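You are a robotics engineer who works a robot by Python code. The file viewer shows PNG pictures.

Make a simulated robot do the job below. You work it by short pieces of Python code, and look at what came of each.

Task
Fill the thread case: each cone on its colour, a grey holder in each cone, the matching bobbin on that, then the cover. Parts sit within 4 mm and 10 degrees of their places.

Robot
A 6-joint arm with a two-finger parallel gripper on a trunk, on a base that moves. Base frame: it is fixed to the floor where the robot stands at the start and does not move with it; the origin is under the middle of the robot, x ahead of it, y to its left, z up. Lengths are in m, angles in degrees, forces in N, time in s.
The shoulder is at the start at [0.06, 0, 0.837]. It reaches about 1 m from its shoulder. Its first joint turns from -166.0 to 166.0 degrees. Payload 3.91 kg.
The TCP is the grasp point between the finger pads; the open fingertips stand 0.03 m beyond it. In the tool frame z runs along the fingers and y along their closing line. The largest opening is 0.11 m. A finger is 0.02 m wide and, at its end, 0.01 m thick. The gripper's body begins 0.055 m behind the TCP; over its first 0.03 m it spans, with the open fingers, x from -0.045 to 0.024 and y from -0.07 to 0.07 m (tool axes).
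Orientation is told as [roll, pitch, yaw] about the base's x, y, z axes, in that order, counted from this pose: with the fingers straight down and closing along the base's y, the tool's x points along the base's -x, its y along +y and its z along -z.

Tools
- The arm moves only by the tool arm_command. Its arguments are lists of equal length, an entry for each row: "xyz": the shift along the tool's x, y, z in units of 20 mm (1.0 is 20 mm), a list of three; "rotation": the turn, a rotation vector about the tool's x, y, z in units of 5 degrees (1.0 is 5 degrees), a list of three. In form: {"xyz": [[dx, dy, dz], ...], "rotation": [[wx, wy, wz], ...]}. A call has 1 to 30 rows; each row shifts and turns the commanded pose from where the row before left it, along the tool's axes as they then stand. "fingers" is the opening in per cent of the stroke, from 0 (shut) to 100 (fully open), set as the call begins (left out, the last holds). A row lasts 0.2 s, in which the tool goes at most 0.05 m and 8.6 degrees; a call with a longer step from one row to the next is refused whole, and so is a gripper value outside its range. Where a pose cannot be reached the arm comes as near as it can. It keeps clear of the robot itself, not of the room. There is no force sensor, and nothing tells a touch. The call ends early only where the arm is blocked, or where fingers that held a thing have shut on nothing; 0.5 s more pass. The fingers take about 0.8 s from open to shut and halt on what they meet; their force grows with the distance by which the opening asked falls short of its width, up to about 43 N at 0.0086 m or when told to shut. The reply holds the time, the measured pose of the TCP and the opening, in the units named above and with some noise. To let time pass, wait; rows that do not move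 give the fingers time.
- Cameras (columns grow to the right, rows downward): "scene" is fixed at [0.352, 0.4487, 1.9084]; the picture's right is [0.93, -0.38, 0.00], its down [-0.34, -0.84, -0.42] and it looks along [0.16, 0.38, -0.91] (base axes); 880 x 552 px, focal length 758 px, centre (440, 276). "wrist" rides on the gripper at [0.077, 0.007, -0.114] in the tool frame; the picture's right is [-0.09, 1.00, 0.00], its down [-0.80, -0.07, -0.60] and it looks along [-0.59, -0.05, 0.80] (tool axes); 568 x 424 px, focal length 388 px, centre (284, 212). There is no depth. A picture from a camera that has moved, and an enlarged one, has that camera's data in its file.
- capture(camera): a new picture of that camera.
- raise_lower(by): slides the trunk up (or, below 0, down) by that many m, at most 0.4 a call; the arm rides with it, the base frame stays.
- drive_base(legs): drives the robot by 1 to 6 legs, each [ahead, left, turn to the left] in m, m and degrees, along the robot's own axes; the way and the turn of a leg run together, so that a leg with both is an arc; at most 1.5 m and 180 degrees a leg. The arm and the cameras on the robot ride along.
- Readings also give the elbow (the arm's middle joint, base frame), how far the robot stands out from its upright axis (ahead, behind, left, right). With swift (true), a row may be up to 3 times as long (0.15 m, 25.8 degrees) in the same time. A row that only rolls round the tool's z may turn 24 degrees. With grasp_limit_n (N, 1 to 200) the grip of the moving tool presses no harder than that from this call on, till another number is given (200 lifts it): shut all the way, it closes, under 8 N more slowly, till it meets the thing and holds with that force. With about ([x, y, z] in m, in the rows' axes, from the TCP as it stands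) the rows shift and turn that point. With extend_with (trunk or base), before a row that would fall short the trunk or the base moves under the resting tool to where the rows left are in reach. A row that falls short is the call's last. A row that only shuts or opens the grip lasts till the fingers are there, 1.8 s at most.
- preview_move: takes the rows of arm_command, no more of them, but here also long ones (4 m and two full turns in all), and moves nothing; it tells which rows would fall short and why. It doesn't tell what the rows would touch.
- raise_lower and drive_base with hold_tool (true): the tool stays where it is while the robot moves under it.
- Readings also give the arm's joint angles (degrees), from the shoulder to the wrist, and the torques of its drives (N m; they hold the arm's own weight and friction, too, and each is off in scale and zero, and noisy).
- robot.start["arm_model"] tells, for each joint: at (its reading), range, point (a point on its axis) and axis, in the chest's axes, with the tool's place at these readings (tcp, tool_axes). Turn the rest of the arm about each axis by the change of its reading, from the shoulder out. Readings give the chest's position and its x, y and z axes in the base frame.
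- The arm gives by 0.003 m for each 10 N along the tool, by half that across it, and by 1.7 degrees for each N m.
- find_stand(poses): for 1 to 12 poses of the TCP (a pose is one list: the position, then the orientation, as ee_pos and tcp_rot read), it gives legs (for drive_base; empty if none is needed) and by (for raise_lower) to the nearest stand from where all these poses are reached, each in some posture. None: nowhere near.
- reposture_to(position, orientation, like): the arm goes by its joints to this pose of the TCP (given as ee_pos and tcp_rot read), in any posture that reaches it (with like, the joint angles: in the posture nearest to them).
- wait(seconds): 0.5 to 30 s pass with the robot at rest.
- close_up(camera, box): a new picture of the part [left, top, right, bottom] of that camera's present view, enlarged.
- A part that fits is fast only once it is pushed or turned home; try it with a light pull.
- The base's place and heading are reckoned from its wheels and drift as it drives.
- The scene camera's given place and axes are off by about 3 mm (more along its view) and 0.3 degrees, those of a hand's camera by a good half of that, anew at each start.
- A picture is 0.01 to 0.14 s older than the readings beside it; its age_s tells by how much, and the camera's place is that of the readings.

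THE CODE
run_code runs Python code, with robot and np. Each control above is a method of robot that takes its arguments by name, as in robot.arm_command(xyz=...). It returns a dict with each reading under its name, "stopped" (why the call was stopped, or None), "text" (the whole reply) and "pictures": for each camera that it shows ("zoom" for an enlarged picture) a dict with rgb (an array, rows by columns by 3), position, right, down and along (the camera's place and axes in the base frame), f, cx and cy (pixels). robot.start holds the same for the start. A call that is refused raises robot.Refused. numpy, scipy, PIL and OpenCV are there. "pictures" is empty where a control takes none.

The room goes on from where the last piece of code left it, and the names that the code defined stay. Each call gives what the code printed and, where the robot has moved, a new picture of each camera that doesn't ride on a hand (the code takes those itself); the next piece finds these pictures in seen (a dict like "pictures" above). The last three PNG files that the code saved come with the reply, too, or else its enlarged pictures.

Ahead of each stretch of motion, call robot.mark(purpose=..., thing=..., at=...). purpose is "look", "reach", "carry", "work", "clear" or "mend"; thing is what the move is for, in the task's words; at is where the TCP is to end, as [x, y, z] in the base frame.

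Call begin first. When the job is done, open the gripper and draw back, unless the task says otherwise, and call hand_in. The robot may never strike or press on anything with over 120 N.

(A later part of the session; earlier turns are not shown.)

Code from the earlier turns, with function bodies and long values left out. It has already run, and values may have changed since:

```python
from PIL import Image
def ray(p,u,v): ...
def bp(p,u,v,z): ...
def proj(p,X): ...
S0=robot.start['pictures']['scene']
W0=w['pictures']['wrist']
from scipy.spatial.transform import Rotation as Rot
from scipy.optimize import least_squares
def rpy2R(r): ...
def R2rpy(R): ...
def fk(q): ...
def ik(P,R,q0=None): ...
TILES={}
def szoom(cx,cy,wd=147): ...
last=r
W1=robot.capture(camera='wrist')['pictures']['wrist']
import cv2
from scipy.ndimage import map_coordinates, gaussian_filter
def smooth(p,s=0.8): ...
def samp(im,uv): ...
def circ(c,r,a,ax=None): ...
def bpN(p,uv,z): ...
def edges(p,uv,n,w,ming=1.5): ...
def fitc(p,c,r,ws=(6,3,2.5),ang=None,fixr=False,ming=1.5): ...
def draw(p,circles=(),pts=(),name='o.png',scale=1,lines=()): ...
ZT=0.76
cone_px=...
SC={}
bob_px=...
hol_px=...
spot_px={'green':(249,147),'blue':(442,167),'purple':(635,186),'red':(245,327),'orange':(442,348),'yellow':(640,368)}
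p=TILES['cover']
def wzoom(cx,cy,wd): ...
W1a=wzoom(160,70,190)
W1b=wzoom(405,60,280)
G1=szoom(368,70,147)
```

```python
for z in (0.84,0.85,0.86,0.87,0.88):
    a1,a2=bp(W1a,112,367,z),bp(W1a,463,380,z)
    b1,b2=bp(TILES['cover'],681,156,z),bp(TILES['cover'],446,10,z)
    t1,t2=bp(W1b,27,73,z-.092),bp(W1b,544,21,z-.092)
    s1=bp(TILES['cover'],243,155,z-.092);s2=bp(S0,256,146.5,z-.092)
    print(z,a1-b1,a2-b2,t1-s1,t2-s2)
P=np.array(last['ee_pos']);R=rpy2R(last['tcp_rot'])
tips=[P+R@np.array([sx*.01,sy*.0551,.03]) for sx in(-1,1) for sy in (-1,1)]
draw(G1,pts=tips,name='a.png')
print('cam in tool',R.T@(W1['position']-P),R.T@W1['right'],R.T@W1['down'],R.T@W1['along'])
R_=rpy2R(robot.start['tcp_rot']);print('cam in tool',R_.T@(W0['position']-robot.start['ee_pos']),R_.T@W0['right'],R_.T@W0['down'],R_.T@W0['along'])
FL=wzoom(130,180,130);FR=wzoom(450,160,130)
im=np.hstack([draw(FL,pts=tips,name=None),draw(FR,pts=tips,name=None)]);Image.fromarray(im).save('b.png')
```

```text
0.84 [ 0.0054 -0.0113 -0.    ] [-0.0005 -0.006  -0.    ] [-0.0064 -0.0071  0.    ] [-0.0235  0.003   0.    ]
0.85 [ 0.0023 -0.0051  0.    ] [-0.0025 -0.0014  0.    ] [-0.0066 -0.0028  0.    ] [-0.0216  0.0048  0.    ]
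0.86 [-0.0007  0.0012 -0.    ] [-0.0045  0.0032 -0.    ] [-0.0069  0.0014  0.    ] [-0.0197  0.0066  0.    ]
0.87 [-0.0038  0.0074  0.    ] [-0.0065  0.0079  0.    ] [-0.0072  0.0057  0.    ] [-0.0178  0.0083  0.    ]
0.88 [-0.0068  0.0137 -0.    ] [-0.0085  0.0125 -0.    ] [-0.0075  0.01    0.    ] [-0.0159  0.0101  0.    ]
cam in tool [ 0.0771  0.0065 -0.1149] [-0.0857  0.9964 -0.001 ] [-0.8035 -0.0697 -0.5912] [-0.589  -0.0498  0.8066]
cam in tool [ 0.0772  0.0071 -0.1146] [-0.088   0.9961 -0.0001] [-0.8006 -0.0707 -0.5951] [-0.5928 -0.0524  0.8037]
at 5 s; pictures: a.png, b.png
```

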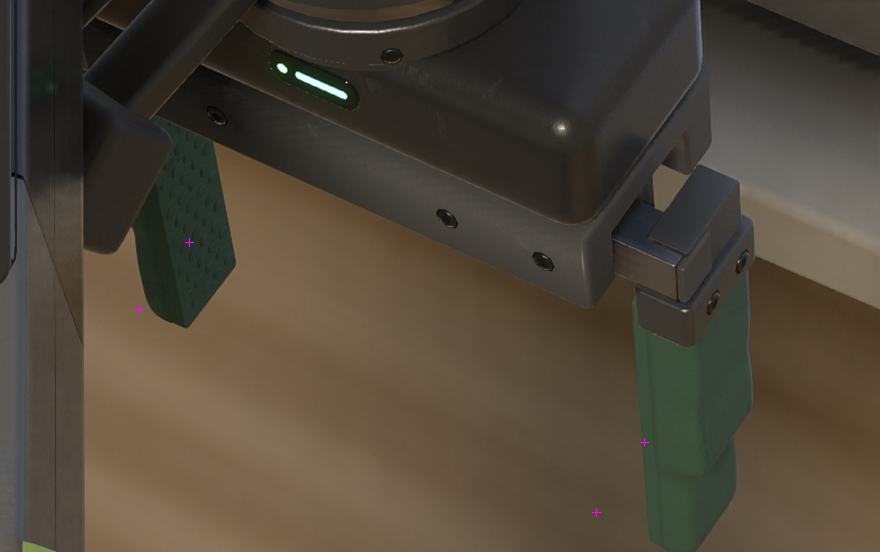

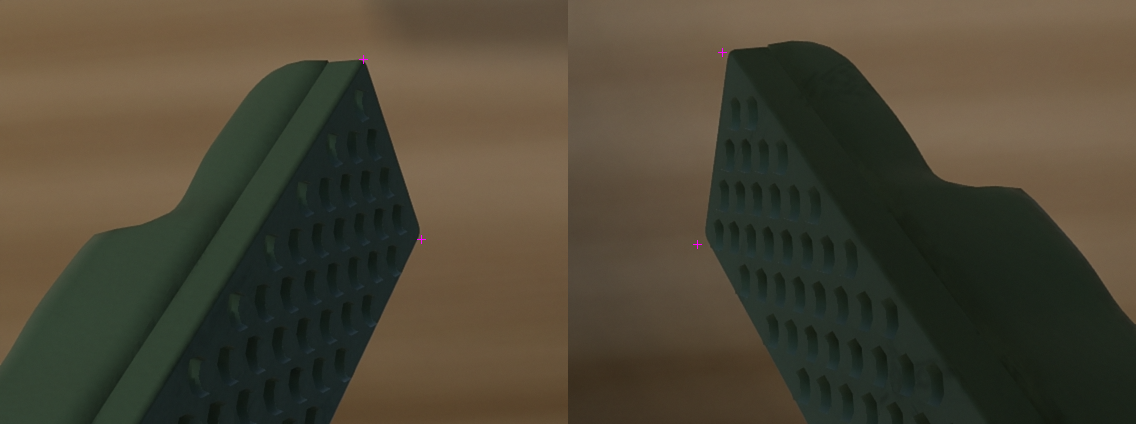

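```python
ZT=0.77;OFF=np.array([-0.006,0.008,0])
def sc_at(k,z):
    p,f=SC[k];o=p['position'];return o+(f['c']-o)*(z-o[2])/(f['c'][2]-o[2])
EST={}
for k in SC:
    h={'con':.058,'bob':.016,'hol':.035,'spo':.02}[k[:3]]
    EST[k]=sc_at(k,ZT+h)+OFF
class St: pass
st=St();st.P=np.array(last['ee_pos'],float);st.R=rpy2R([-0.05,0.03,39.6]);st.log=[];st.last=last
def path(wps,blend=0.04):
    wps=[np.array(w,float) for w in wps];out=[wps[0]]
    for i in range(1,len(wps)-1):
        a,b,c=wps[i-1:i+2];l1=np.linalg.norm(b-a);l2=np.linalg.norm(c-b)
        bl=blend[i-1] if hasattr(blend,'__len__') else blend
        b1,b2=bl if hasattr(bl,'__len__') else (bl,bl)
        if l1<1e-6 or l2<1e-6: out.append(b);continue
        d1=min(b1,l1*(1 if i==1 else .5));d2=min(b2,l2*(1 if i==len(wps)-2 else .5))
        p0=b+(a-b)/l1*d1;p2=b+(c-b)/l2*d2
        for t in np.linspace(0,1,15): out.append((1-t)**2*p0+2*t*(1-t)*b+t*t*p2)
    out.append(wps[-1]);out=np.array(out)
    s=np.r_[0,np.cumsum(np.linalg.norm(np.diff(out,axis=0),axis=1))]
    return out,s
def plan(wps,yaw=None,vmax=0.23,acc=0.45,blend=0.04,slow0=None,slow1=None,turn=(0,1),Rt=None):
    out,s=path([st.P]+list(wps),blend);L=s[-1]
    R1=Rt if Rt is not None else (st.R if yaw is None else rpy2R([0,0,yaw]))
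    rv=Rot.from_matrix(R1@st.R.T).as_rotvec();ang=np.degrees(np.linalg.norm(rv))
    ss=np.linspace(0,L,600);v=np.full_like(ss,vmax)
    v=np.minimum(v,np.sqrt(2*acc*ss+.02**2));v=np.minimum(v,np.sqrt(2*acc*(L-ss)+.02**2))
    if slow0: v=np.minimum(v,np.sqrt(slow0[1]**2+2*acc*np.clip(ss-slow0[0],0,None)))
    if slow1: v=np.minimum(v,np.sqrt(slow1[1]**2+2*acc*np.clip(L-slow1[0]-ss,0,None)))
    t=np.r_[0,np.cumsum(np.diff(ss)/(.5*(v[1:]+v[:-1])))]
    n=max(1,int(np.ceil(t[-1]/.2)))
    while True:
        si=np.interp(np.linspace(0,t[-1],n+1),t,ss)
        fr=np.clip((si/max(L,1e-9)-turn[0])/(turn[1]-turn[0]),0,1);fr[-1]=1
        if np.diff(fr).max()*ang<8.4: break
        n+=1
    Ps=np.c_[[np.interp(si,s,out[:,j]) for j in range(3)]].T
    Rs=[Rot.from_rotvec(rv*f).as_matrix()@st.R for f in fr]
    xyz=[(Rs[i].T@(Ps[i+1]-Ps[i])/.02).tolist() for i in range(n)]
    rot=[(np.degrees(Rot.from_matrix(Rs[i].T@Rs[i+1]).as_rotvec())/5).tolist() for i in range(n)]
    return xyz,rot,Ps,Rs
def after(r,n):
    st.last=r;st.log.append((st.P.copy(),st.R.copy(),{k:v for k,v in r.items() if k!='pictures'}))
    print('t',r['time_s'],'rows',n,'cmd',st.P,'read-cmd mm',((np.array(r['ee_pos'])-st.P)*1000).round(1),'rot',r['tcp_rot'],'open',r['opening'],'tq',r['joint torques'],'STOP '+str(r['stopped']) if r['stopped'] else '')
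    if r['stopped']: raise RuntimeError(r['text'])
    return r
def go(wps,fingers=None,limit=None,**kw):
    xyz,rot,Ps,Rs=plan(wps,**kw);a={}
    if fingers is not None: a['fingers']=float(fingers)
    if limit is not None: a['grasp_limit_n']=float(limit)
    r=robot.arm_command(xyz=xyz,rotation=rot,**a)
    st.P=Ps[-1].copy();st.R=Rs[-1].copy()
    return after(r,len(xyz))
def grip(fingers,limit=None):
    a={} if limit is None else {'grasp_limit_n':float(limit)}
    return after(robot.arm_command(xyz=[[0,0,0]],rotation=[[0,0,0]],fingers=float(fingers),**a),1)
def mark(p,t,at): robot.mark(purpose=p,thing=t,at=[float(x) for x in at])
def pc(mm): return mm/110.2*100
def up(P,dz): return np.array(P,float)+[0,0,dz]
def atz(P,z): return np.array([P[0],P[1],z],float)
def save(p,n): Image.fromarray(p['rgb'] if isinstance(p,dict) else p).save(n)
def wrist(): return robot.capture(camera='wrist')['pictures']['wrist']
g=EST['cone_green']
xyz,rot,Ps,Rs=plan([atz(g,0.93)],yaw=70)
print(robot.preview_move(xyz=xyz,rotation=rot)['text'])
mark('reach','green cone',up(g,.002))
r=go([atz(g,0.93)],yaw=70,fingers=pc(56));print(r['text'],r['pictures'].keys())
W2=wrist()
draw(W2,circles=[(EST[k],.0095) for k in EST if k[:3]!='spo'],name='a.png',scale=2)
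```

```text
every row is in reach
t 8.2 rows 10 cmd [0.2868 0.9504 0.93  ] read-cmd mm [-1.4 -0.5  1.2] rot [0.0, 0.1, 69.9] open 0.0561 tq [1.02, -13.45, -0.24, -6.83, -1.09, 0.21, -0.07] 
time_s: 8.2
ee_pos: [0.2854, 0.9499, 0.9312]
tcp_rot: [0.0, 0.1, 69.9]
opening: 0.0561
joint angles: [-54.5, 21.7, 0.0, 101.2, 0.1, 57.2, 24.2]
joint torques: [1.02, -13.45, -0.24, -6.83, -1.09, 0.21, -0.07]
elbow: [0.2414, 0.6703, 1.3769]
joints allow a turn about the tool's z of: [140.0, -190.0]
trunk travel left (down, up): [-0.372, 0.168]
robot x, y, heading: [0.1997, 0.5179, 39.6]
stands out: [0.388, 0.28, 0.375, 0.28]
chest position: [0.2052, 0.52, 0.9577]
chest axes: [[0.7705, 0.6375, -0.0002], [-0.6375, 0.7705, -0.0009], [-0.0004, 0.0009, 1.0]] dict_keys([])
at 8 s; pictures: scene, a.png
```

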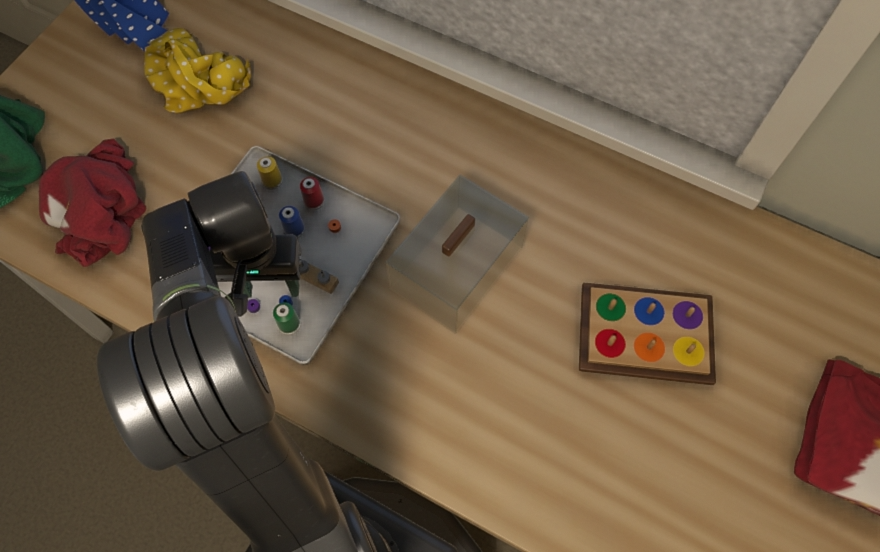

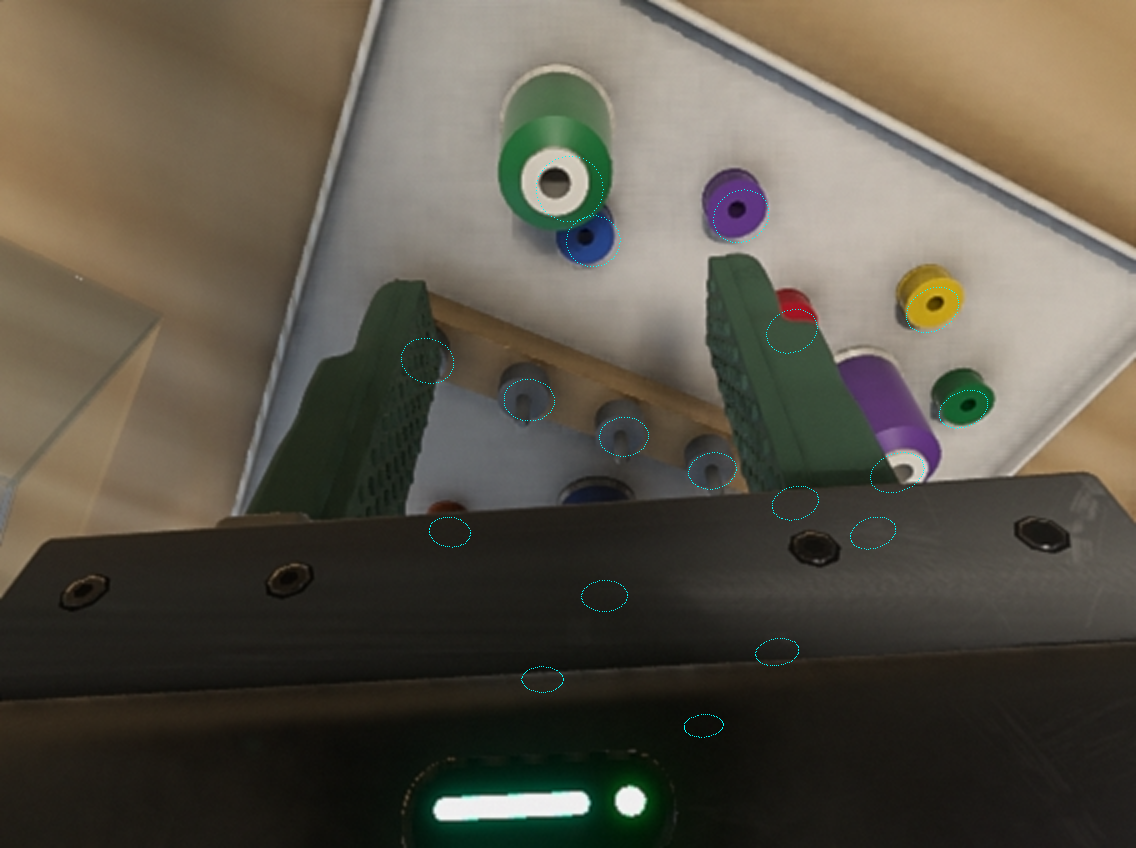

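```python
def orth(M):
    U,_,Vt=np.linalg.svd(M);return U@Vt
def camR(p): return orth(np.array([p['right'],p['down'],p['along']]).T)
Rc_list=[rpy2R([-.05,.05,0]).T@camR(W0),rpy2R([-.05,.03,39.6]).T@camR(W1),st.R.T@camR(W2)]
RC0=orth(sum(Rc_list));TC0=np.array([0.077,0.007,-0.1144])
for x in Rc_list: print(np.degrees(Rot.from_matrix(x@RC0.T).as_rotvec()))
CAL=dict(Rc=RC0.copy(),tc=TC0.copy())
def posed(p,P=None,R=None):
    P=p.get('P') if P is None else P;R=p.get('R') if R is None else R
    Rw=R@CAL['Rc'];p.setdefault('raw',(p['position'],camR(p)))
    p.update(P=P.copy(),R=R.copy(),position=P+R@CAL['tc'],right=Rw[:,0],down=Rw[:,1],along=Rw[:,2]);return p
def wcam(): return posed(dict(position=np.zeros(3),right=[1,0,0],down=[0,1,0],along=[0,0,1],f=388.5,cx=284.,cy=212.),st.P,st.R)
def wfull(): return posed(wrist(),st.P,st.R)
def wz(X,wd=95): return posed(wzoom(*proj(wcam(),X),wd),st.P,st.R)
def search(p,c,r,rng=.005,ang=None,r2=None):
    im=smooth(p,1.2);a=np.linspace(0,2*np.pi,48,endpoint=False) if ang is None else np.radians(ang)
    px=np.linalg.norm(c-p['position'])/p['f'];stp=max(px*2,rng/22);g=np.arange(-rng,rng+1e-9,stp)
    D=np.array([[x,y,0] for x in g for y in g]);sc=0
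    for rr in [r]+([r2] if r2 else []):
        i1=samp(im,proj(p,circ(c,rr-stp*1.1,a)[None]+D[:,None]));i2=samp(im,proj(p,circ(c,rr+stp*1.1,a)[None]+D[:,None]))
        sc=sc+np.sqrt(np.linalg.norm(i1-i2,axis=-1)).mean(1)
    return c+D[sc.argmax()]
def red(p,f):
    d=np.array([p['right'],p['down'],p['along']])@(f['c']-p['position']);return np.array([d[0]/d[2],d[1]/d[2],f['r']/d[2]])
RAD={'con':.0091,'bob':.0102,'hol':.0096,'spo':.024,'cba':.0176}
VIEWS=[];OBS=[]
for k,(p,f) in SC.items():
    if k[:3]=='bob': f=dict(f,r=0.01033)
    OBS.append(('S',k,red(p,f)))
def newview(): VIEWS.append((st.P.copy(),st.R.copy()));return len(VIEWS)-1
def see(k,c=None,rng=.005,v=None,ang=None,wd=95,quiet=False,minn=.45):
    c=EST[k] if c is None else c;r=RAD[k[:3]];p=wz(c,wd)
    c1=search(p,c,r,rng,ang,r2={'con':.0044,'bob':.0031}.get(k[:3]));f=fitc(p,c1,r,ws=(5,3,2.5),ang=ang,ming=1.0)
    if not quiet: print(k,f['c'],'d mm',((f['c']-c)*1000).round(2)[:2],'r %.2f n %.2f rms %.2f'%(f['r']*1000,f['n'],f['rms']))
    if v is not None and f['n']>minn: OBS.append((v,k,red(p,f)))
    f['im']=draw(p,circles=[(f['c'],f['r'])],name=None);f['p']=p
    return f
def sheet(ims,name,cols=2):
    ims=[i['im'] if isinstance(i,dict) and 'im' in i else (i['rgb'] if isinstance(i,dict) else i) for i in ims]
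    while len(ims)%cols: ims.append(np.zeros_like(ims[0]))
    save(np.vstack([np.hstack(ims[i:i+cols]) for i in range(0,len(ims),cols)]),name)
v=newview()
F={k:see(k,v=v) for k in ['cone_green','bob_purple','bob_yellow','bob_green','bob_blue','hol4','hol3','hol2']}
sheet(list(F.values())[:4],'a.png');sheet(list(F.values())[4:],'b.png')
```

```text
[ 0.0666 -0.1457  0.0021]
[-0.0145  0.0487 -0.1338]
[-0.0521  0.097   0.1316]
cone_green [0.2889 0.9468 0.828 ] d mm [ 2.15 -3.62] r 9.36 n 1.00 rms 0.27
bob_purple [0.2431 0.9944 0.786 ] d mm [ 0.05 -3.46] r 10.39 n 0.94 rms 0.23
bob_yellow [0.1876 1.06   0.786 ] d mm [-1.71 -3.37] r 10.40 n 0.99 rms 0.28
bob_green [0.1832 1.1127 0.786 ] d mm [-2.59 -2.67] r 10.38 n 1.00 rms 0.23
bob_blue [0.2943 0.9815 0.786 ] d mm [ 0.96 -2.89] r 10.38 n 0.70 rms 0.22
hol4 [0.3387 1.0226 0.805 ] d mm [ 0.48 -1.62] r 9.66 n 0.93 rms 0.25
hol3 [0.3124 1.0537 0.805 ] d mm [-0.22 -1.74] r 9.66 n 0.89 rms 0.35
hol2 [0.2861 1.0848 0.805 ] d mm [-0.96 -1.78] r 9.66 n 0.90 rms 0.27
at 8 s; pictures: a.png, b.png
```

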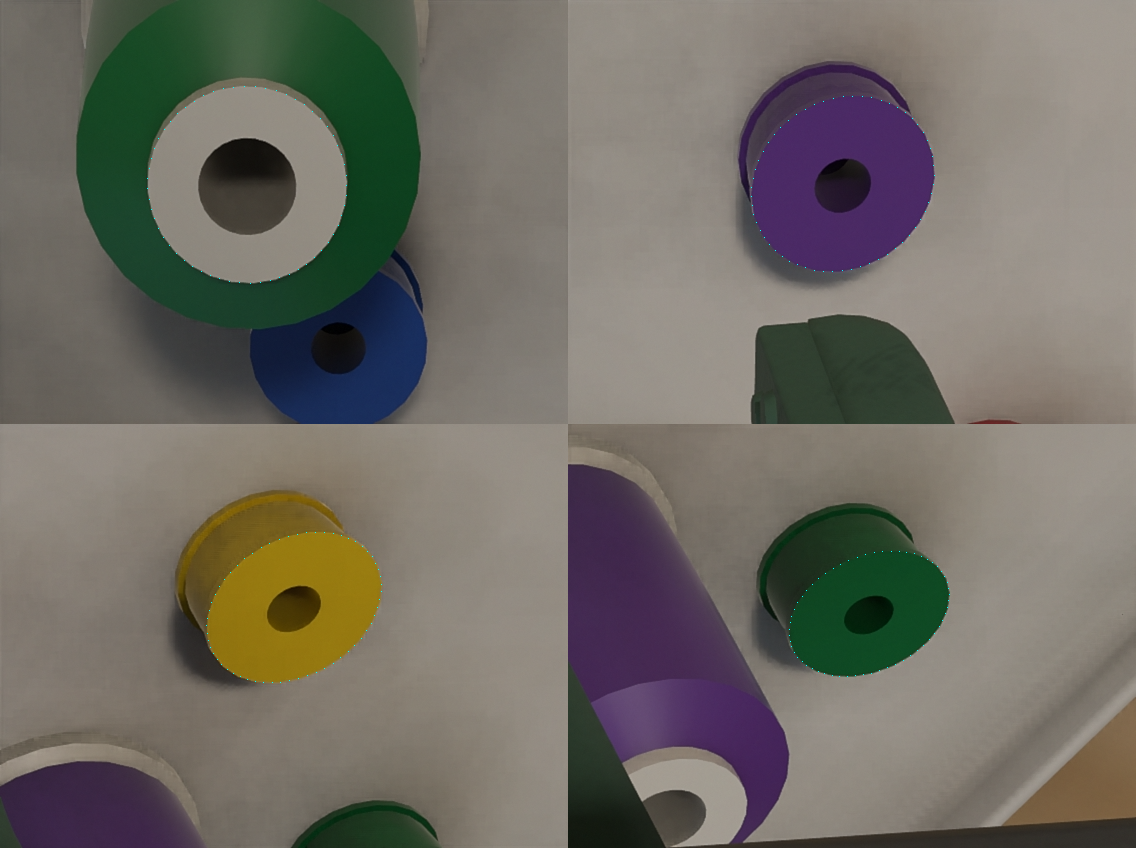

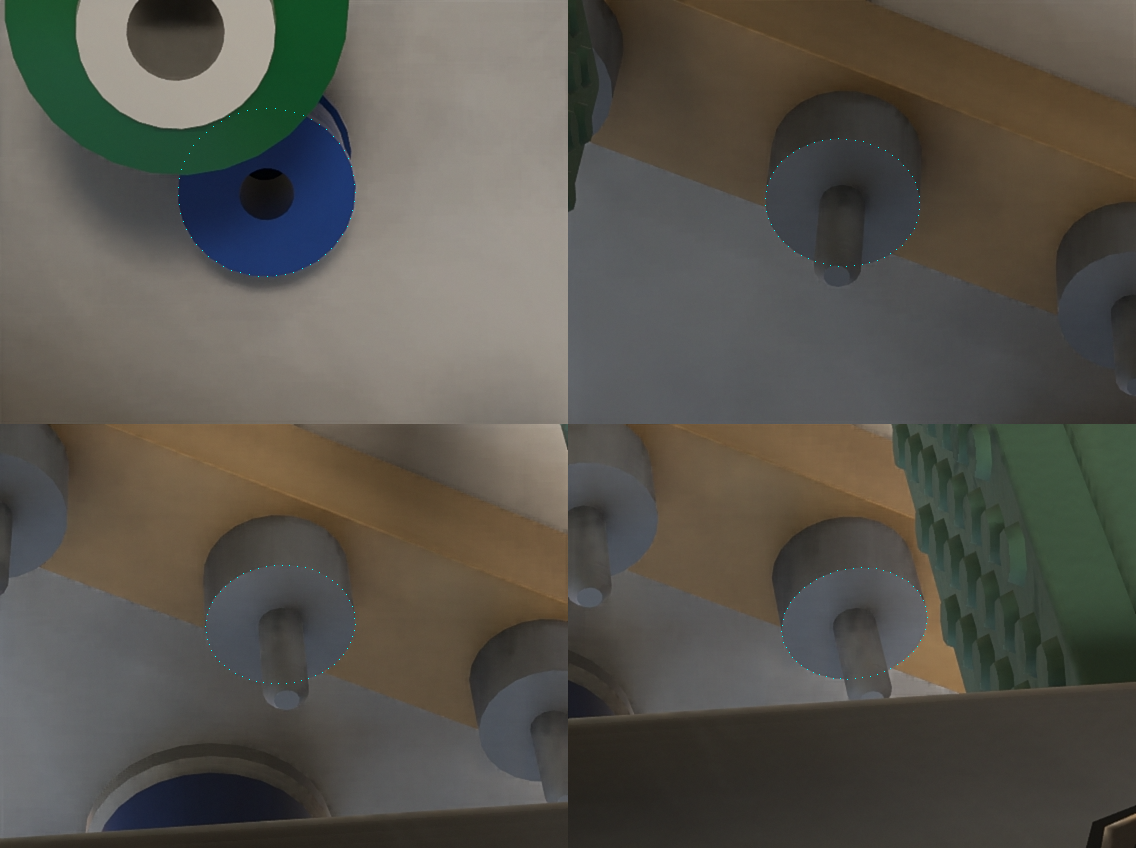

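```python
TIPO=[(1,-1,FL,(363.5,60)),(-1,-1,FL,(420.5,235.5)),(1,1,FR,(163,49)),(-1,1,FR,(137,236))]
KEYS=list(SC);CLS=['con','bob','hol','spo'];RS0=camR(S0);PS0=S0['position'].copy()
HZ={'con':.828,'bob':.786,'hol':.805,'spo':.79}
def rv(x): return Rot.from_rotvec(np.radians(x)).as_matrix()
def bundle(verbose=True):
    nk=len(KEYS);nv=len(VIEWS)
    def unpack(x):
        i=0
        def t(n):
            nonlocal i;i+=n;return x[i-n:i]
        return dict(s=t(6),c=t(6),tilt=t(2),tip=t(2),z=t(4),r=t(4),xy=t(2*nk).reshape(-1,2),v=t(6*nv).reshape(-1,6))
    def pos(u,k):
        xy=u['xy'][KEYS.index(k)]/1000
        return np.r_[xy,u['z'][CLS.index(k[:3])]/1000+np.radians(u['tilt'])@(xy-([.81,.72] if k[:3]=='spo' else [.3,1.07]))]
    def res(x):
        u=unpack(x);Rc=rv(u['c'][3:])@RC0;tc=TC0+u['c'][:3]/1000
        cams={'S':(PS0+u['s'][:3]/1000,rv(u['s'][3:])@RS0)}
        for j,(P,R) in enumerate(VIEWS):
            Rj=rv(u['v'][j,3:])@R;cams[j]=(P+u['v'][j,:3]/1000+Rj@tc,Rj@Rc)
        out=[]
        for v,k,m in OBS:
            d=cams[v][1].T@(pos(u,k)-cams[v][0]);r=u['r'][CLS.index(k[:3])]/1000
            out+=list((np.array([d[0],d[1],r])/d[2]-m)*(4540/.35 if v=='S' else 2320/.35))
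        for sx,sy,p,uv in TIPO:
            d=Rc.T@(np.array([sx*(10+u['tip'][0]),sy*55.1,30+u['tip'][1]])/1000-tc)
            out+=[(p['cx']+p['f']*d[0]/d[2]-uv[0])/1.5,(p['cy']+p['f']*d[1]/d[2]-uv[1])/1.5]
        return np.r_[out,u['s']/[10,10,5,.3,.3,.8],u['c']/[2,2,2,.2,.2,.2],u['tilt']/.1,u['tip']/.3,(u['v']/[.3,.3,.3,.06,.06,.06]).ravel()]
    x0=np.r_[np.zeros(16),[HZ[c]*1000 for c in CLS],[RAD[c]*1000 for c in CLS],np.array([EST[k][:2] for k in KEYS]).ravel()*1000,np.zeros(6*nv)]
    s=least_squares(res,x0);s=least_squares(res,s.x,loss='soft_l1',f_scale=2.5);u=unpack(s.x)
    sd=unpack(np.sqrt(np.diag(np.linalg.pinv(s.jac.T@s.jac))))
    CAL.update(Rc=rv(u['c'][3:])@RC0,tc=TC0+u['c'][:3]/1000,Ps=PS0+u['s'][:3]/1000,Rs=rv(u['s'][3:])@RS0,u=u)
    for i,c in enumerate(CLS): HZ[c]=u['z'][i]/1000;RAD[c]=u['r'][i]/1000
    for k in KEYS: EST[k]=pos(u,k)
    if verbose:
        for k in ['s','c','tilt','tip','z','r']: print(k,u[k].round(2),'+-',sd[k].round(2))
        print('views',u['v'].round(2)[-6:])
    e=s.fun[:3*len(OBS)].reshape(-1,3);print('rms',np.sqrt((e**2).mean(0)).round(2),'tips',s.fun[3*len(OBS):3*len(OBS)+8].round(1),[(OBS[i][:2],e[i].round(1)) for i in range(len(OBS)) if np.abs(e[i]).max()>3.5])
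bundle();print(EST['cone_green'])
def sposed(p):
    q=dict(p);Rw=CAL['Rs'];q.update(position=CAL['Ps'],right=Rw[:,0],down=Rw[:,1],along=Rw[:,2]);return q
```

```text
s [3.77 4.98 0.49 0.05 0.06 0.82] +- [3.69 4.39 4.88 0.17 0.17 0.12]
c [-0.44 -0.36  0.51  0.03 -0.04  0.08] +- [0.39 0.46 0.4  0.13 0.15 0.09]
tilt [-0.01  0.01] +- [0.1 0.1]
tip [-0.29 -0.01] +- [0.08 0.3 ]
z [ 833.76  789.56  807.11 9114.79] +- [ 1.66  1.7   1.52 34.68]
r [   9.11   10.23    9.56 -155.02] +- [0.07 0.07 0.06 0.59]
views [[-0.   -0.   -0.   -0.   -0.01 -0.01]]
rms [0.07 0.08 0.21] tips [-0.1  0.1  0.1 -0.2 -0.6 -0.3  0.6  0.5] []
[0.2886 0.9452 0.8337]
at 8 s; pictures: none, as the robot has not moved
```

```python
import inspect
HZ['spo']=.793;RAD['spo']=.024
for k in KEYS:
    if k[:3]=='spo': EST[k]=sc_at(k,.793)+OFF
_ls=least_squares
def least_squares(f,x0,**kw):
    if len(x0)>60: return _ls(lambda x:np.r_[f(x),(x[19]-x[17]-4)/15],x0,**kw)
    return _ls(f,x0,**kw)
bundle(False)
g=EST['cone_green'].copy()
mark('reach','green cone',up(g,.002))
go([atz(g,.885),up(g,.002)],fingers=pc(48),slow1=(.02,.08))
v=newview()
F={k:see(k,v=v) for k in ['cone_green']}
Wf=wfull()
sheet([F['cone_green'],draw(Wf,circles=[(EST[k],RAD[k[:3]]) for k in EST if k[:3]!='spo'],name=None)],'a.png')
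bundle()
print(st.R.T@(EST['cone_green']-st.P)*1000)
```

```text
rms [0.07 0.08 0.21] tips [-0.1  0.1  0.1 -0.2 -0.6 -0.3  0.6  0.5] []
t 10.0 rows 5 cmd [0.2886 0.9452 0.8357] read-cmd mm [ 0.6  3.9 33.5] rot [-2.2, -0.5, 70.0] open 0.0486 tq [0.87, -13.05, -0.63, -4.04, 0.11, 0.17, -0.03] STOP stopped in row 5: the arm was blocked; the commanded pose is now the measured one
Traceback (most recent call last):
  File "code13", line 13, in <module>
    go([atz(g,.885),up(g,.002)],fingers=pc(48),slow1=(.02,.08))
    ~~^^^^^^^^^^^^^^^^^^^^^^^^^^^^^^^^^^^^^^^^^^^^^^^^^^^^^^^^^
  File "code10", line 55, in go
    return after(r,len(xyz))
  File "code10", line 47, in after
    if r['stopped']: raise RuntimeError(r['text'])
                     ^^^^^^^^^^^^^^^^^^^^^^^^^^^^^
RuntimeError: time_s: 10.0
ee_pos: [0.2892, 0.9491, 0.8692]
tcp_rot: [-2.2, -0.5, 70.0]
opening: 0.0486
joint angles: [-55.4, 28.4, 0.0, 105.8, -3.0, 46.3, 27.1]
joint torques: [0.87, -13.05, -0.63, -4.04, 0.11, 0.17, -0.03]
elbow: [0.2371, 0.7199, 1.3598]
joints allow a turn about the tool's z of: [140.0, -200.0]
trunk travel left (down, up): [-0.374, 0.166]
robot x, y, heading: [0.1997, 0.518, 39.6]
stands out: [0.386, 0.28, 0.376, 0.28]
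chest position: [0.2052, 0.5199, 0.9574]
chest axes: [[0.7706, 0.6374, -0.0002], [-0.6374, 0.7706, -0.0009], [-0.0004, 0.0008, 1.0]]
stopped in row 5: the arm was blocked; the commanded pose is now the measured one
at 10 s; pictures: scene
```

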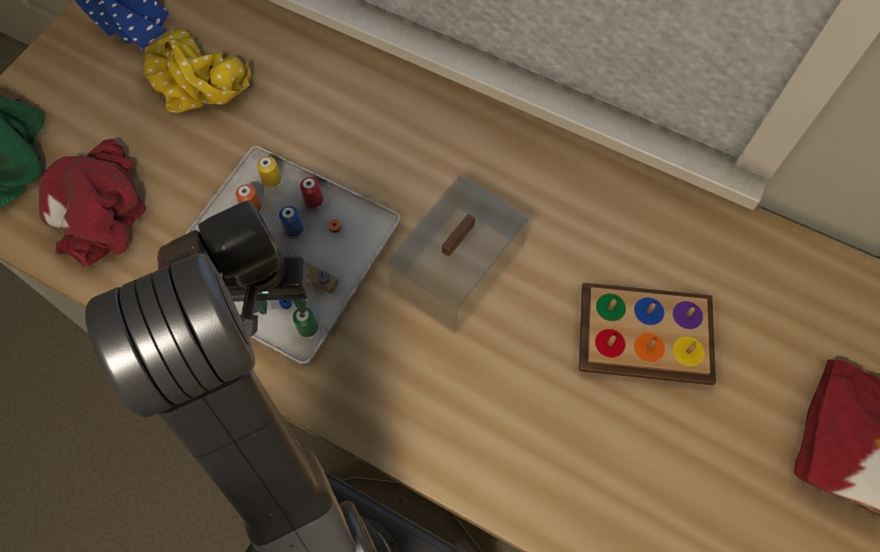

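```python
r=st.last;st.P=np.array(r['ee_pos'],float);st.R=rpy2R(r['tcp_rot'])
Wf=wfull();draw(Wf,circles=[(EST[k],RAD[k[:3]]) for k in EST if k[:3]!='spo'],name='a.png',scale=2)
Z=szoom(290,305);save(Z,'b.png')
print(Wf['raw'][0],Wf['position'])
```

```text
[0.2527 0.8777 0.9822] [0.2523 0.88   0.9821]
at 10 s; pictures: a.png, b.png
```

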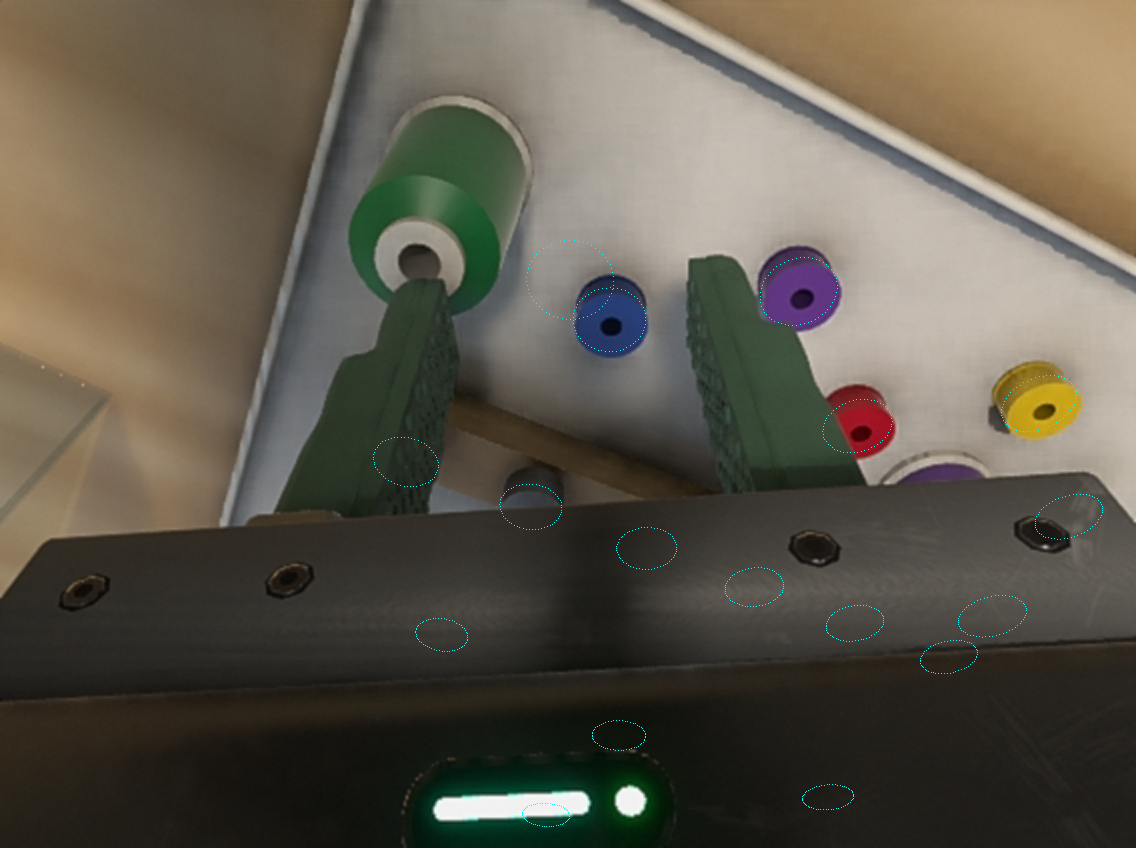

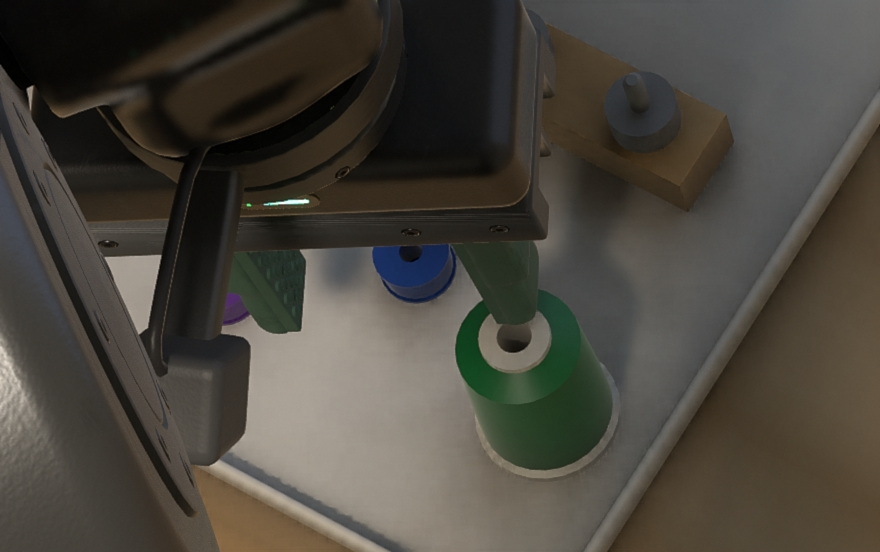

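```python
def pnp(F,prior=(1.,.2),verbose=True):
    ms={k:red(f['p'],f) for k,f in F.items() if f['n']>.4}
    def res(x):
        Rj=rv(x[3:])@st.R;o=st.P+x[:3]/1000+Rj@CAL['tc'];Rw=Rj@CAL['Rc'];out=[]
        for k,m in ms.items():
            d=Rw.T@(EST[k]-o);out+=list((np.array([d[0],d[1],RAD[k[:3]]])/d[2]-m)*2320/.5)
        return np.r_[out,x[:3]/prior[0],x[3:]/prior[1]]
    s=_ls(res,np.zeros(6),loss='soft_l1',f_scale=2)
    if verbose: print('pnp',s.x.round(2),s.fun.round(1))
    return s.x
F={k:see(k) for k in ['bob_purple','bob_yellow','bob_blue','bob_red']}
x=pnp(F)
st.P=st.P+x[:3]/1000;st.R=rv(x[3:])@st.R;print(st.P,R2rpy(st.R),R2rpy(Wf['raw'][1]@RC0.T))
f=see('cone_green',c=bp(wcam(),210,131,HZ['con']));F['c']=f
Zp=sposed(Z);fs=fitc(Zp,bp(Zp,514,339,HZ['con']),RAD['con']);print('scene',fs['c'],fs['r'])
fs=fitc(Zp,EST['hol5'],RAD['hol'],ws=(4,3,2));print('rack moved?',(fs['c']-EST['hol5'])*1000)
sheet(list(F.values()),'a.png',3)
```

```text
bob_purple [0.2437 0.9954 0.7895] d mm [-0.41  2.39] r 10.40 n 0.85 rms 0.28
bob_yellow [0.1883 1.0613 0.7896] d mm [-1.22  3.59] r 10.40 n 0.97 rms 0.27
bob_blue [0.2948 0.9823 0.7895] d mm [0.32 2.04] r 10.38 n 0.98 rms 0.27
bob_red [0.2395 1.0481 0.7896] d mm [-0.39  3.19] r 10.38 n 0.66 rms 0.28
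pnp [ 0.15 -0.54 -2.76 -0.03 -0.14  0.07] [-0.2 -0.2 -0.4 -0.2 -0.  -0.2  0.1  0.  -0.2  0.3  0.2  0.   0.1 -0.5 -2.8 -0.2 -0.7  0.4]
[0.2893 0.9486 0.8664] [-2.3397 -0.5174 70.0726] [-2.245  -0.6511 69.9551]
cone_green [0.3148 0.9273 0.8338] d mm [0.32 0.28] r 9.08 n 0.78 rms 0.30
scene [0.3148 0.9265 0.8338] 0.009328443793731302
rack moved? [-0.0088  0.0287  0.    ]
at 10 s; pictures: a.png
```

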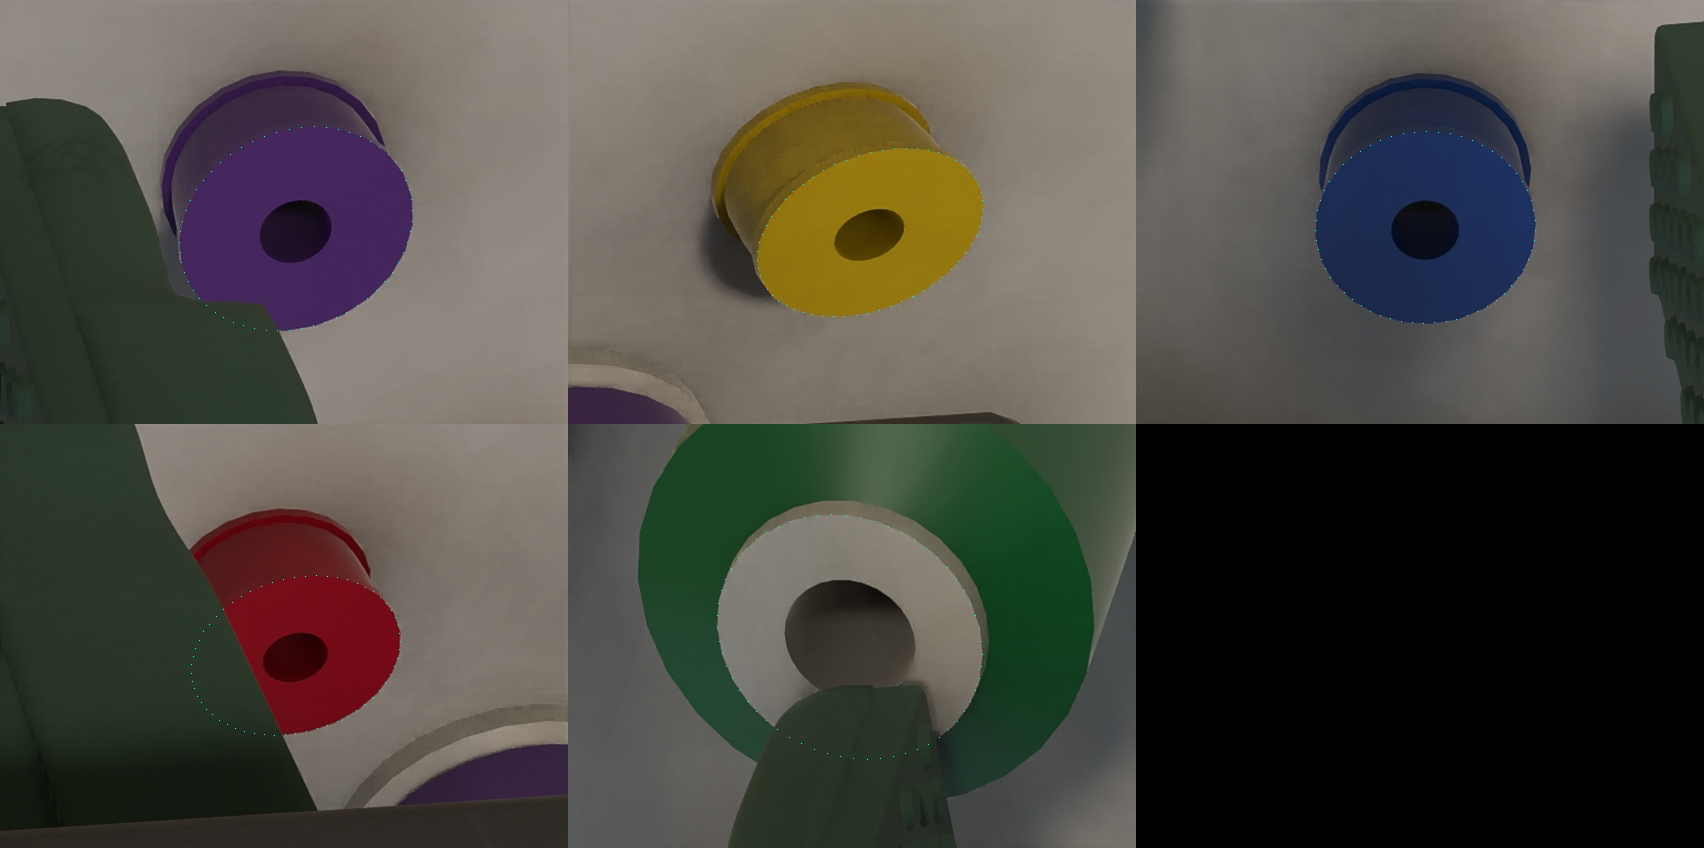

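```python
st.P=np.array(st.last['ee_pos'],float)+[0,-.0003,-.0005];st.R=rpy2R([-2.27,-0.55,70.0])
g=np.array([0.3148,0.9272,0.837])
mark('mend','green cone',up(g,.043))
go([up(st.P,.016),up(g,.043)],yaw=70,fingers=pc(54),blend=.01)
VIEWS[0]=(VIEWS[0][0]+[-.0007,-.0002,.0015],VIEWS[0][1])
KEYS.append('cone_green2');EST['cone_green2']=g.copy()
v=newview()
F={k:see(k,v=v) for k in ['cone_green2','bob_purple','bob_yellow','bob_blue']}
Z=szoom(290,305);Zp=sposed(Z);fs=fitc(Zp,search(Zp,atz(g,HZ['con']),RAD['con'],r2=.0044),RAD['con'],ws=(3,2,2));print('scene',fs['c'],fs['r'],fs['n'])
if fs['n']>.8: OBS.append(('S','cone_green2',red(Zp,fs)))
bundle();print(EST['cone_green2'])
sheet(list(F.values())+[wfull()],'a.png',3);save(Z,'b.png')
```

```text
t 11.0 rows 3 cmd [0.3148 0.9272 0.88  ] read-cmd mm [-1.  -2.2  1.4] rot [0.8, 0.1, 70.0] open 0.0541 tq [0.18, -13.51, -0.25, -6.06, -1.17, 0.22, -0.02] 
cone_green2 [0.3156 0.928  0.837 ] d mm [0.79 0.82] r 9.00 n 0.98 rms 0.35
bob_purple [0.2462 0.995  0.7895] d mm [2.01 2.  ] r 10.24 n 0.98 rms 0.36
bob_yellow [0.1919 1.0591 0.7896] d mm [2.34 1.44] r 10.17 n 0.98 rms 0.44
bob_blue [0.2967 0.9825 0.7895] d mm [2.19 2.27] r 10.28 n 0.58 rms 0.34
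scene [0.3144 0.9268 0.8338] 0.009283169286611987 0.8583333333333333
s [ 1.84  2.74  3.25  0.17 -0.13  0.91] +- [3.55 3.83 4.5  0.16 0.17 0.11]
c [ 0.16 -0.95  0.79 -0.13 -0.27 -0.03] +- [0.41 0.45 0.41 0.13 0.16 0.09]
tilt [0.02 0.01] +- [0.1  0.09]
tip [-0.27 -0.  ] +- [0.08 0.3 ]
z [834.74 790.36 808.33 794.36] +- [ 1.25  1.33  1.23 15.06]
r [ 9.14 10.25  9.59 24.08] +- [0.06 0.06 0.05 0.35]
views [[ 0.84  1.02 -0.18 -0.06 -0.27 -0.01]
 [-0.85 -1.03  0.17  0.09  0.24  0.02]]
rms [0.29 0.35 0.43] tips [-0.1 -0.1  0.1 -0.3 -0.4 -0.1  0.4  0.5] []
[0.3151 0.9282 0.8347]
at 11 s; pictures: scene, a.png, b.png
```

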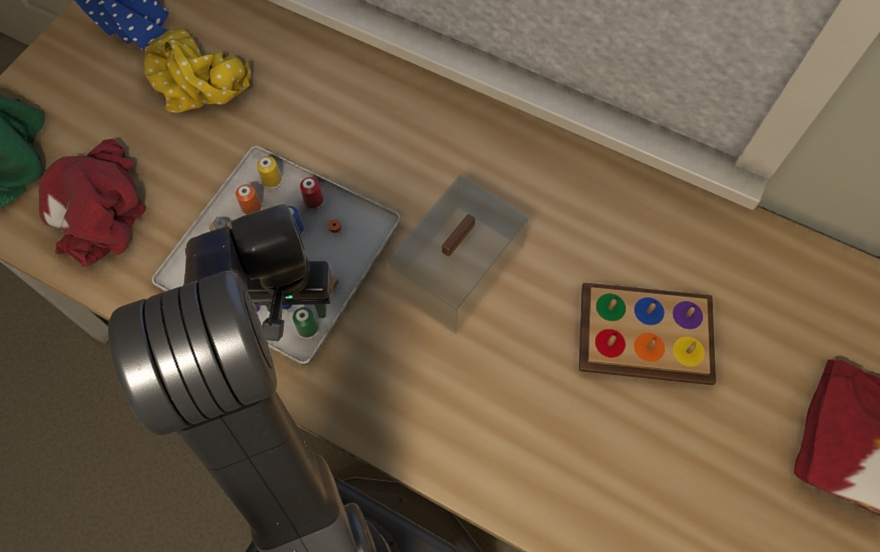

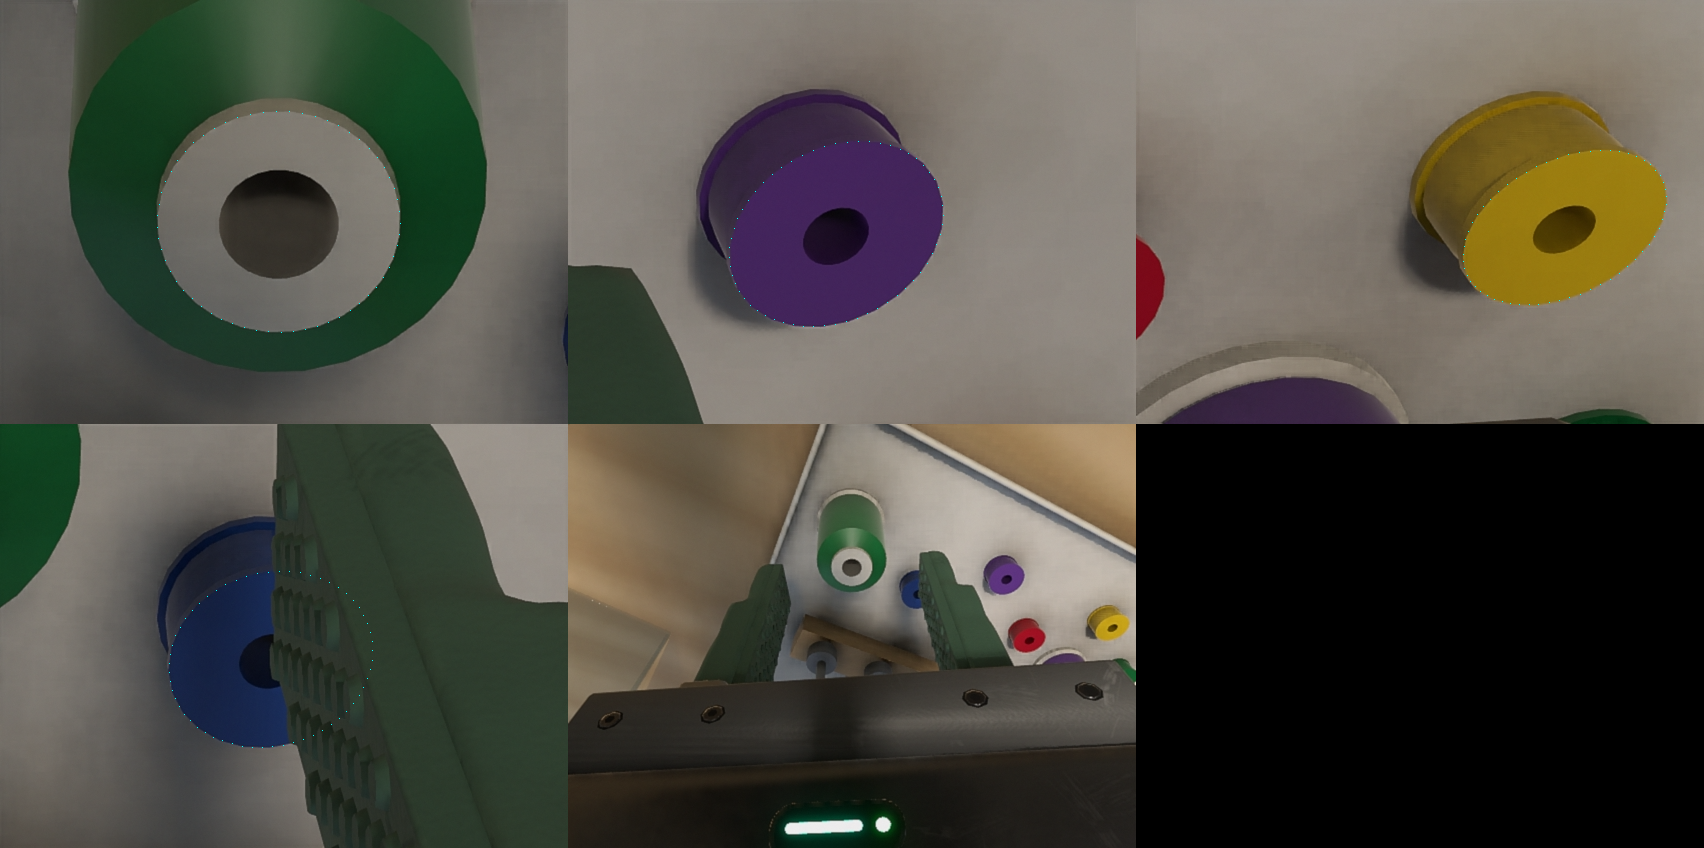

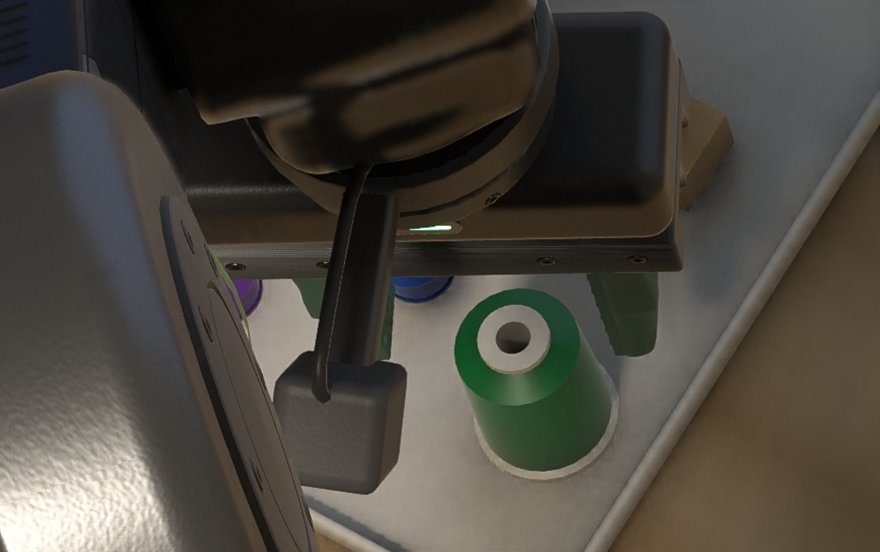

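```python
OBS[:]=[o for o in OBS if not(o[0]=='S' and o[1]=='cone_green2')]
CH=np.array([0.205,0.5203,0.9572]);CHR=np.array([[0.7705,0.6375,-0.0004],[-0.6375,0.7705,-0.0009],[-0.0003,0.001,1.0]]).T
def sources(r,p=None):
    out=[(np.array(r['ee_pos']),rpy2R(r['tcp_rot']))]
    pf,Rf=fk(r['joint angles']);C=np.array(r['chest axes']).T;out.append((CH+C@pf,orth(C@Rf)))
    if p is not None:
        Rt=p['raw'][1]@RC0.T;out.append((p['raw'][0]-Rt@TC0,Rt))
    return out
for P_,R_ in sources(st.last,F['cone_green2']['p']): print(P_,R2rpy(R_).round(2))
for P_,R_ in sources(st.log[0][2],posed(dict(W2),*VIEWS[0])): print(P_,R2rpy(R_).round(2))
print(VIEWS[0][0])
src=sources(st.last,F['cone_green2']['p'])
st.R=orth(sum(x[1] for x in src));st.P=(2*src[0][0]+src[2][0])/3
VIEWS[1]=(st.P.copy(),st.R.copy());bundle()
g=EST['cone_green2'].copy();print(g)
mark('reach','green cone',up(g,.002))
go([up(g,.034),up(g,.002)],yaw=70,vmax=.08,turn=(0,.4),blend=.005)
v=newview()
F={k:see(k,v=v) for k in ['cone_green2','bob_purple']}
bundle();print('cone in tool',st.R.T@(EST['cone_green2']-st.P)*1000)
for P_,R_ in sources(st.last,F['cone_green2']['p']): print((P_-st.P)*1000,R2rpy(R_).round(2))
sheet(list(F.values())+[wfull()],'a.png',3)
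```

```text
[0.3138 0.925  0.8814] [ 0.8  0.1 70. ]
[0.3138 0.9234 0.8812] [ 0.78  0.14 70.06]
[0.3149 0.9257 0.8816] [ 0.72 -0.12 69.99]
[0.2854 0.9499 0.9312] [ 0.   0.1 69.9]
[0.2879 0.9483 0.933 ] [ 0.02  0.09 69.85]
[0.2875 0.95   0.9319] [ 0.05  0.1  69.87]
[0.2861 0.9502 0.9315]
s [ 0.03  7.74 -1.92  0.01 -0.07  0.75] +- [3.54 3.91 4.3  0.16 0.16 0.11]
c [-0.46  0.08  0.53  0.17 -0.04  0.12] +- [0.38 0.42 0.4  0.12 0.14 0.09]
tilt [-0.01  0.01] +- [0.1 0.1]
tip [-0.29 -0.01] +- [0.08 0.3 ]
z [836.99 792.97 810.51 796.97] +- [ 1.26  1.29  1.18 15.05]
r [ 9.06 10.16  9.51 23.89] +- [0.06 0.05 0.05 0.35]
views [[ 0.52 -0.02  0.51  0.04 -0.01 -0.03]
 [-0.52  0.01 -0.5  -0.05 -0.02  0.03]]
rms [0.16 0.08 0.27] tips [-0.1 -0.1  0.2 -0.4 -0.6 -0.2  0.7  0.7] []
[0.3141 0.9266 0.837 ]
t 12.1 rows 4 cmd [0.3141 0.9266 0.839 ] read-cmd mm [0.6 1.8 0.1] rot [-0.2, 0.3, 70.0] open 0.0541 tq [0.52, -15.6, -0.51, -4.93, -0.89, 0.05, -0.04] 
cone_green2 [0.3132 0.925  0.837 ] d mm [-0.91 -1.59] r 9.07 n 0.97 rms 0.39
bob_purple [0.2432 0.9914 0.793 ] d mm [-1.13 -0.85] r 10.25 n 1.00 rms 0.36
s [ 1.37 10.57 -4.51 -0.08  0.04  0.74] +- [3.38 3.47 4.   0.16 0.15 0.11]
c [-0.89  0.18  0.31  0.19  0.13  0.14] +- [0.38 0.4  0.4  0.11 0.14 0.09]
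tilt [-0.03 -0.02] +- [0.1 0.1]
tip [-0.31 -0.02] +- [0.08 0.3 ]
z [836.96 793.7  811.04 797.7 ] +- [ 0.91  0.98  0.95 15.03]
r [ 9.05 10.13  9.48 23.79] +- [0.05 0.04 0.05 0.34]
views [[ 0.23 -0.29  0.57  0.04  0.03 -0.06]
 [-0.99 -0.44 -0.35  0.02  0.01  0.01]
 [ 0.44  1.19 -0.12 -0.1  -0.07  0.05]]
rms [0.29 0.21 0.34] tips [-0.  -0.   0.1 -0.4 -0.7 -0.3  0.7  0.7] []
cone in tool [0.5429 0.3301 1.9603]
[0.5993 1.7576 0.1299] [-0.2  0.3 70. ]
[ 0.9955 -0.5703  0.2466] [-0.22  0.34 70.08]
[ 1.6028  0.803  -1.2009] [-0.2   0.19 69.97]
at 12 s; pictures: scene, a.png
```

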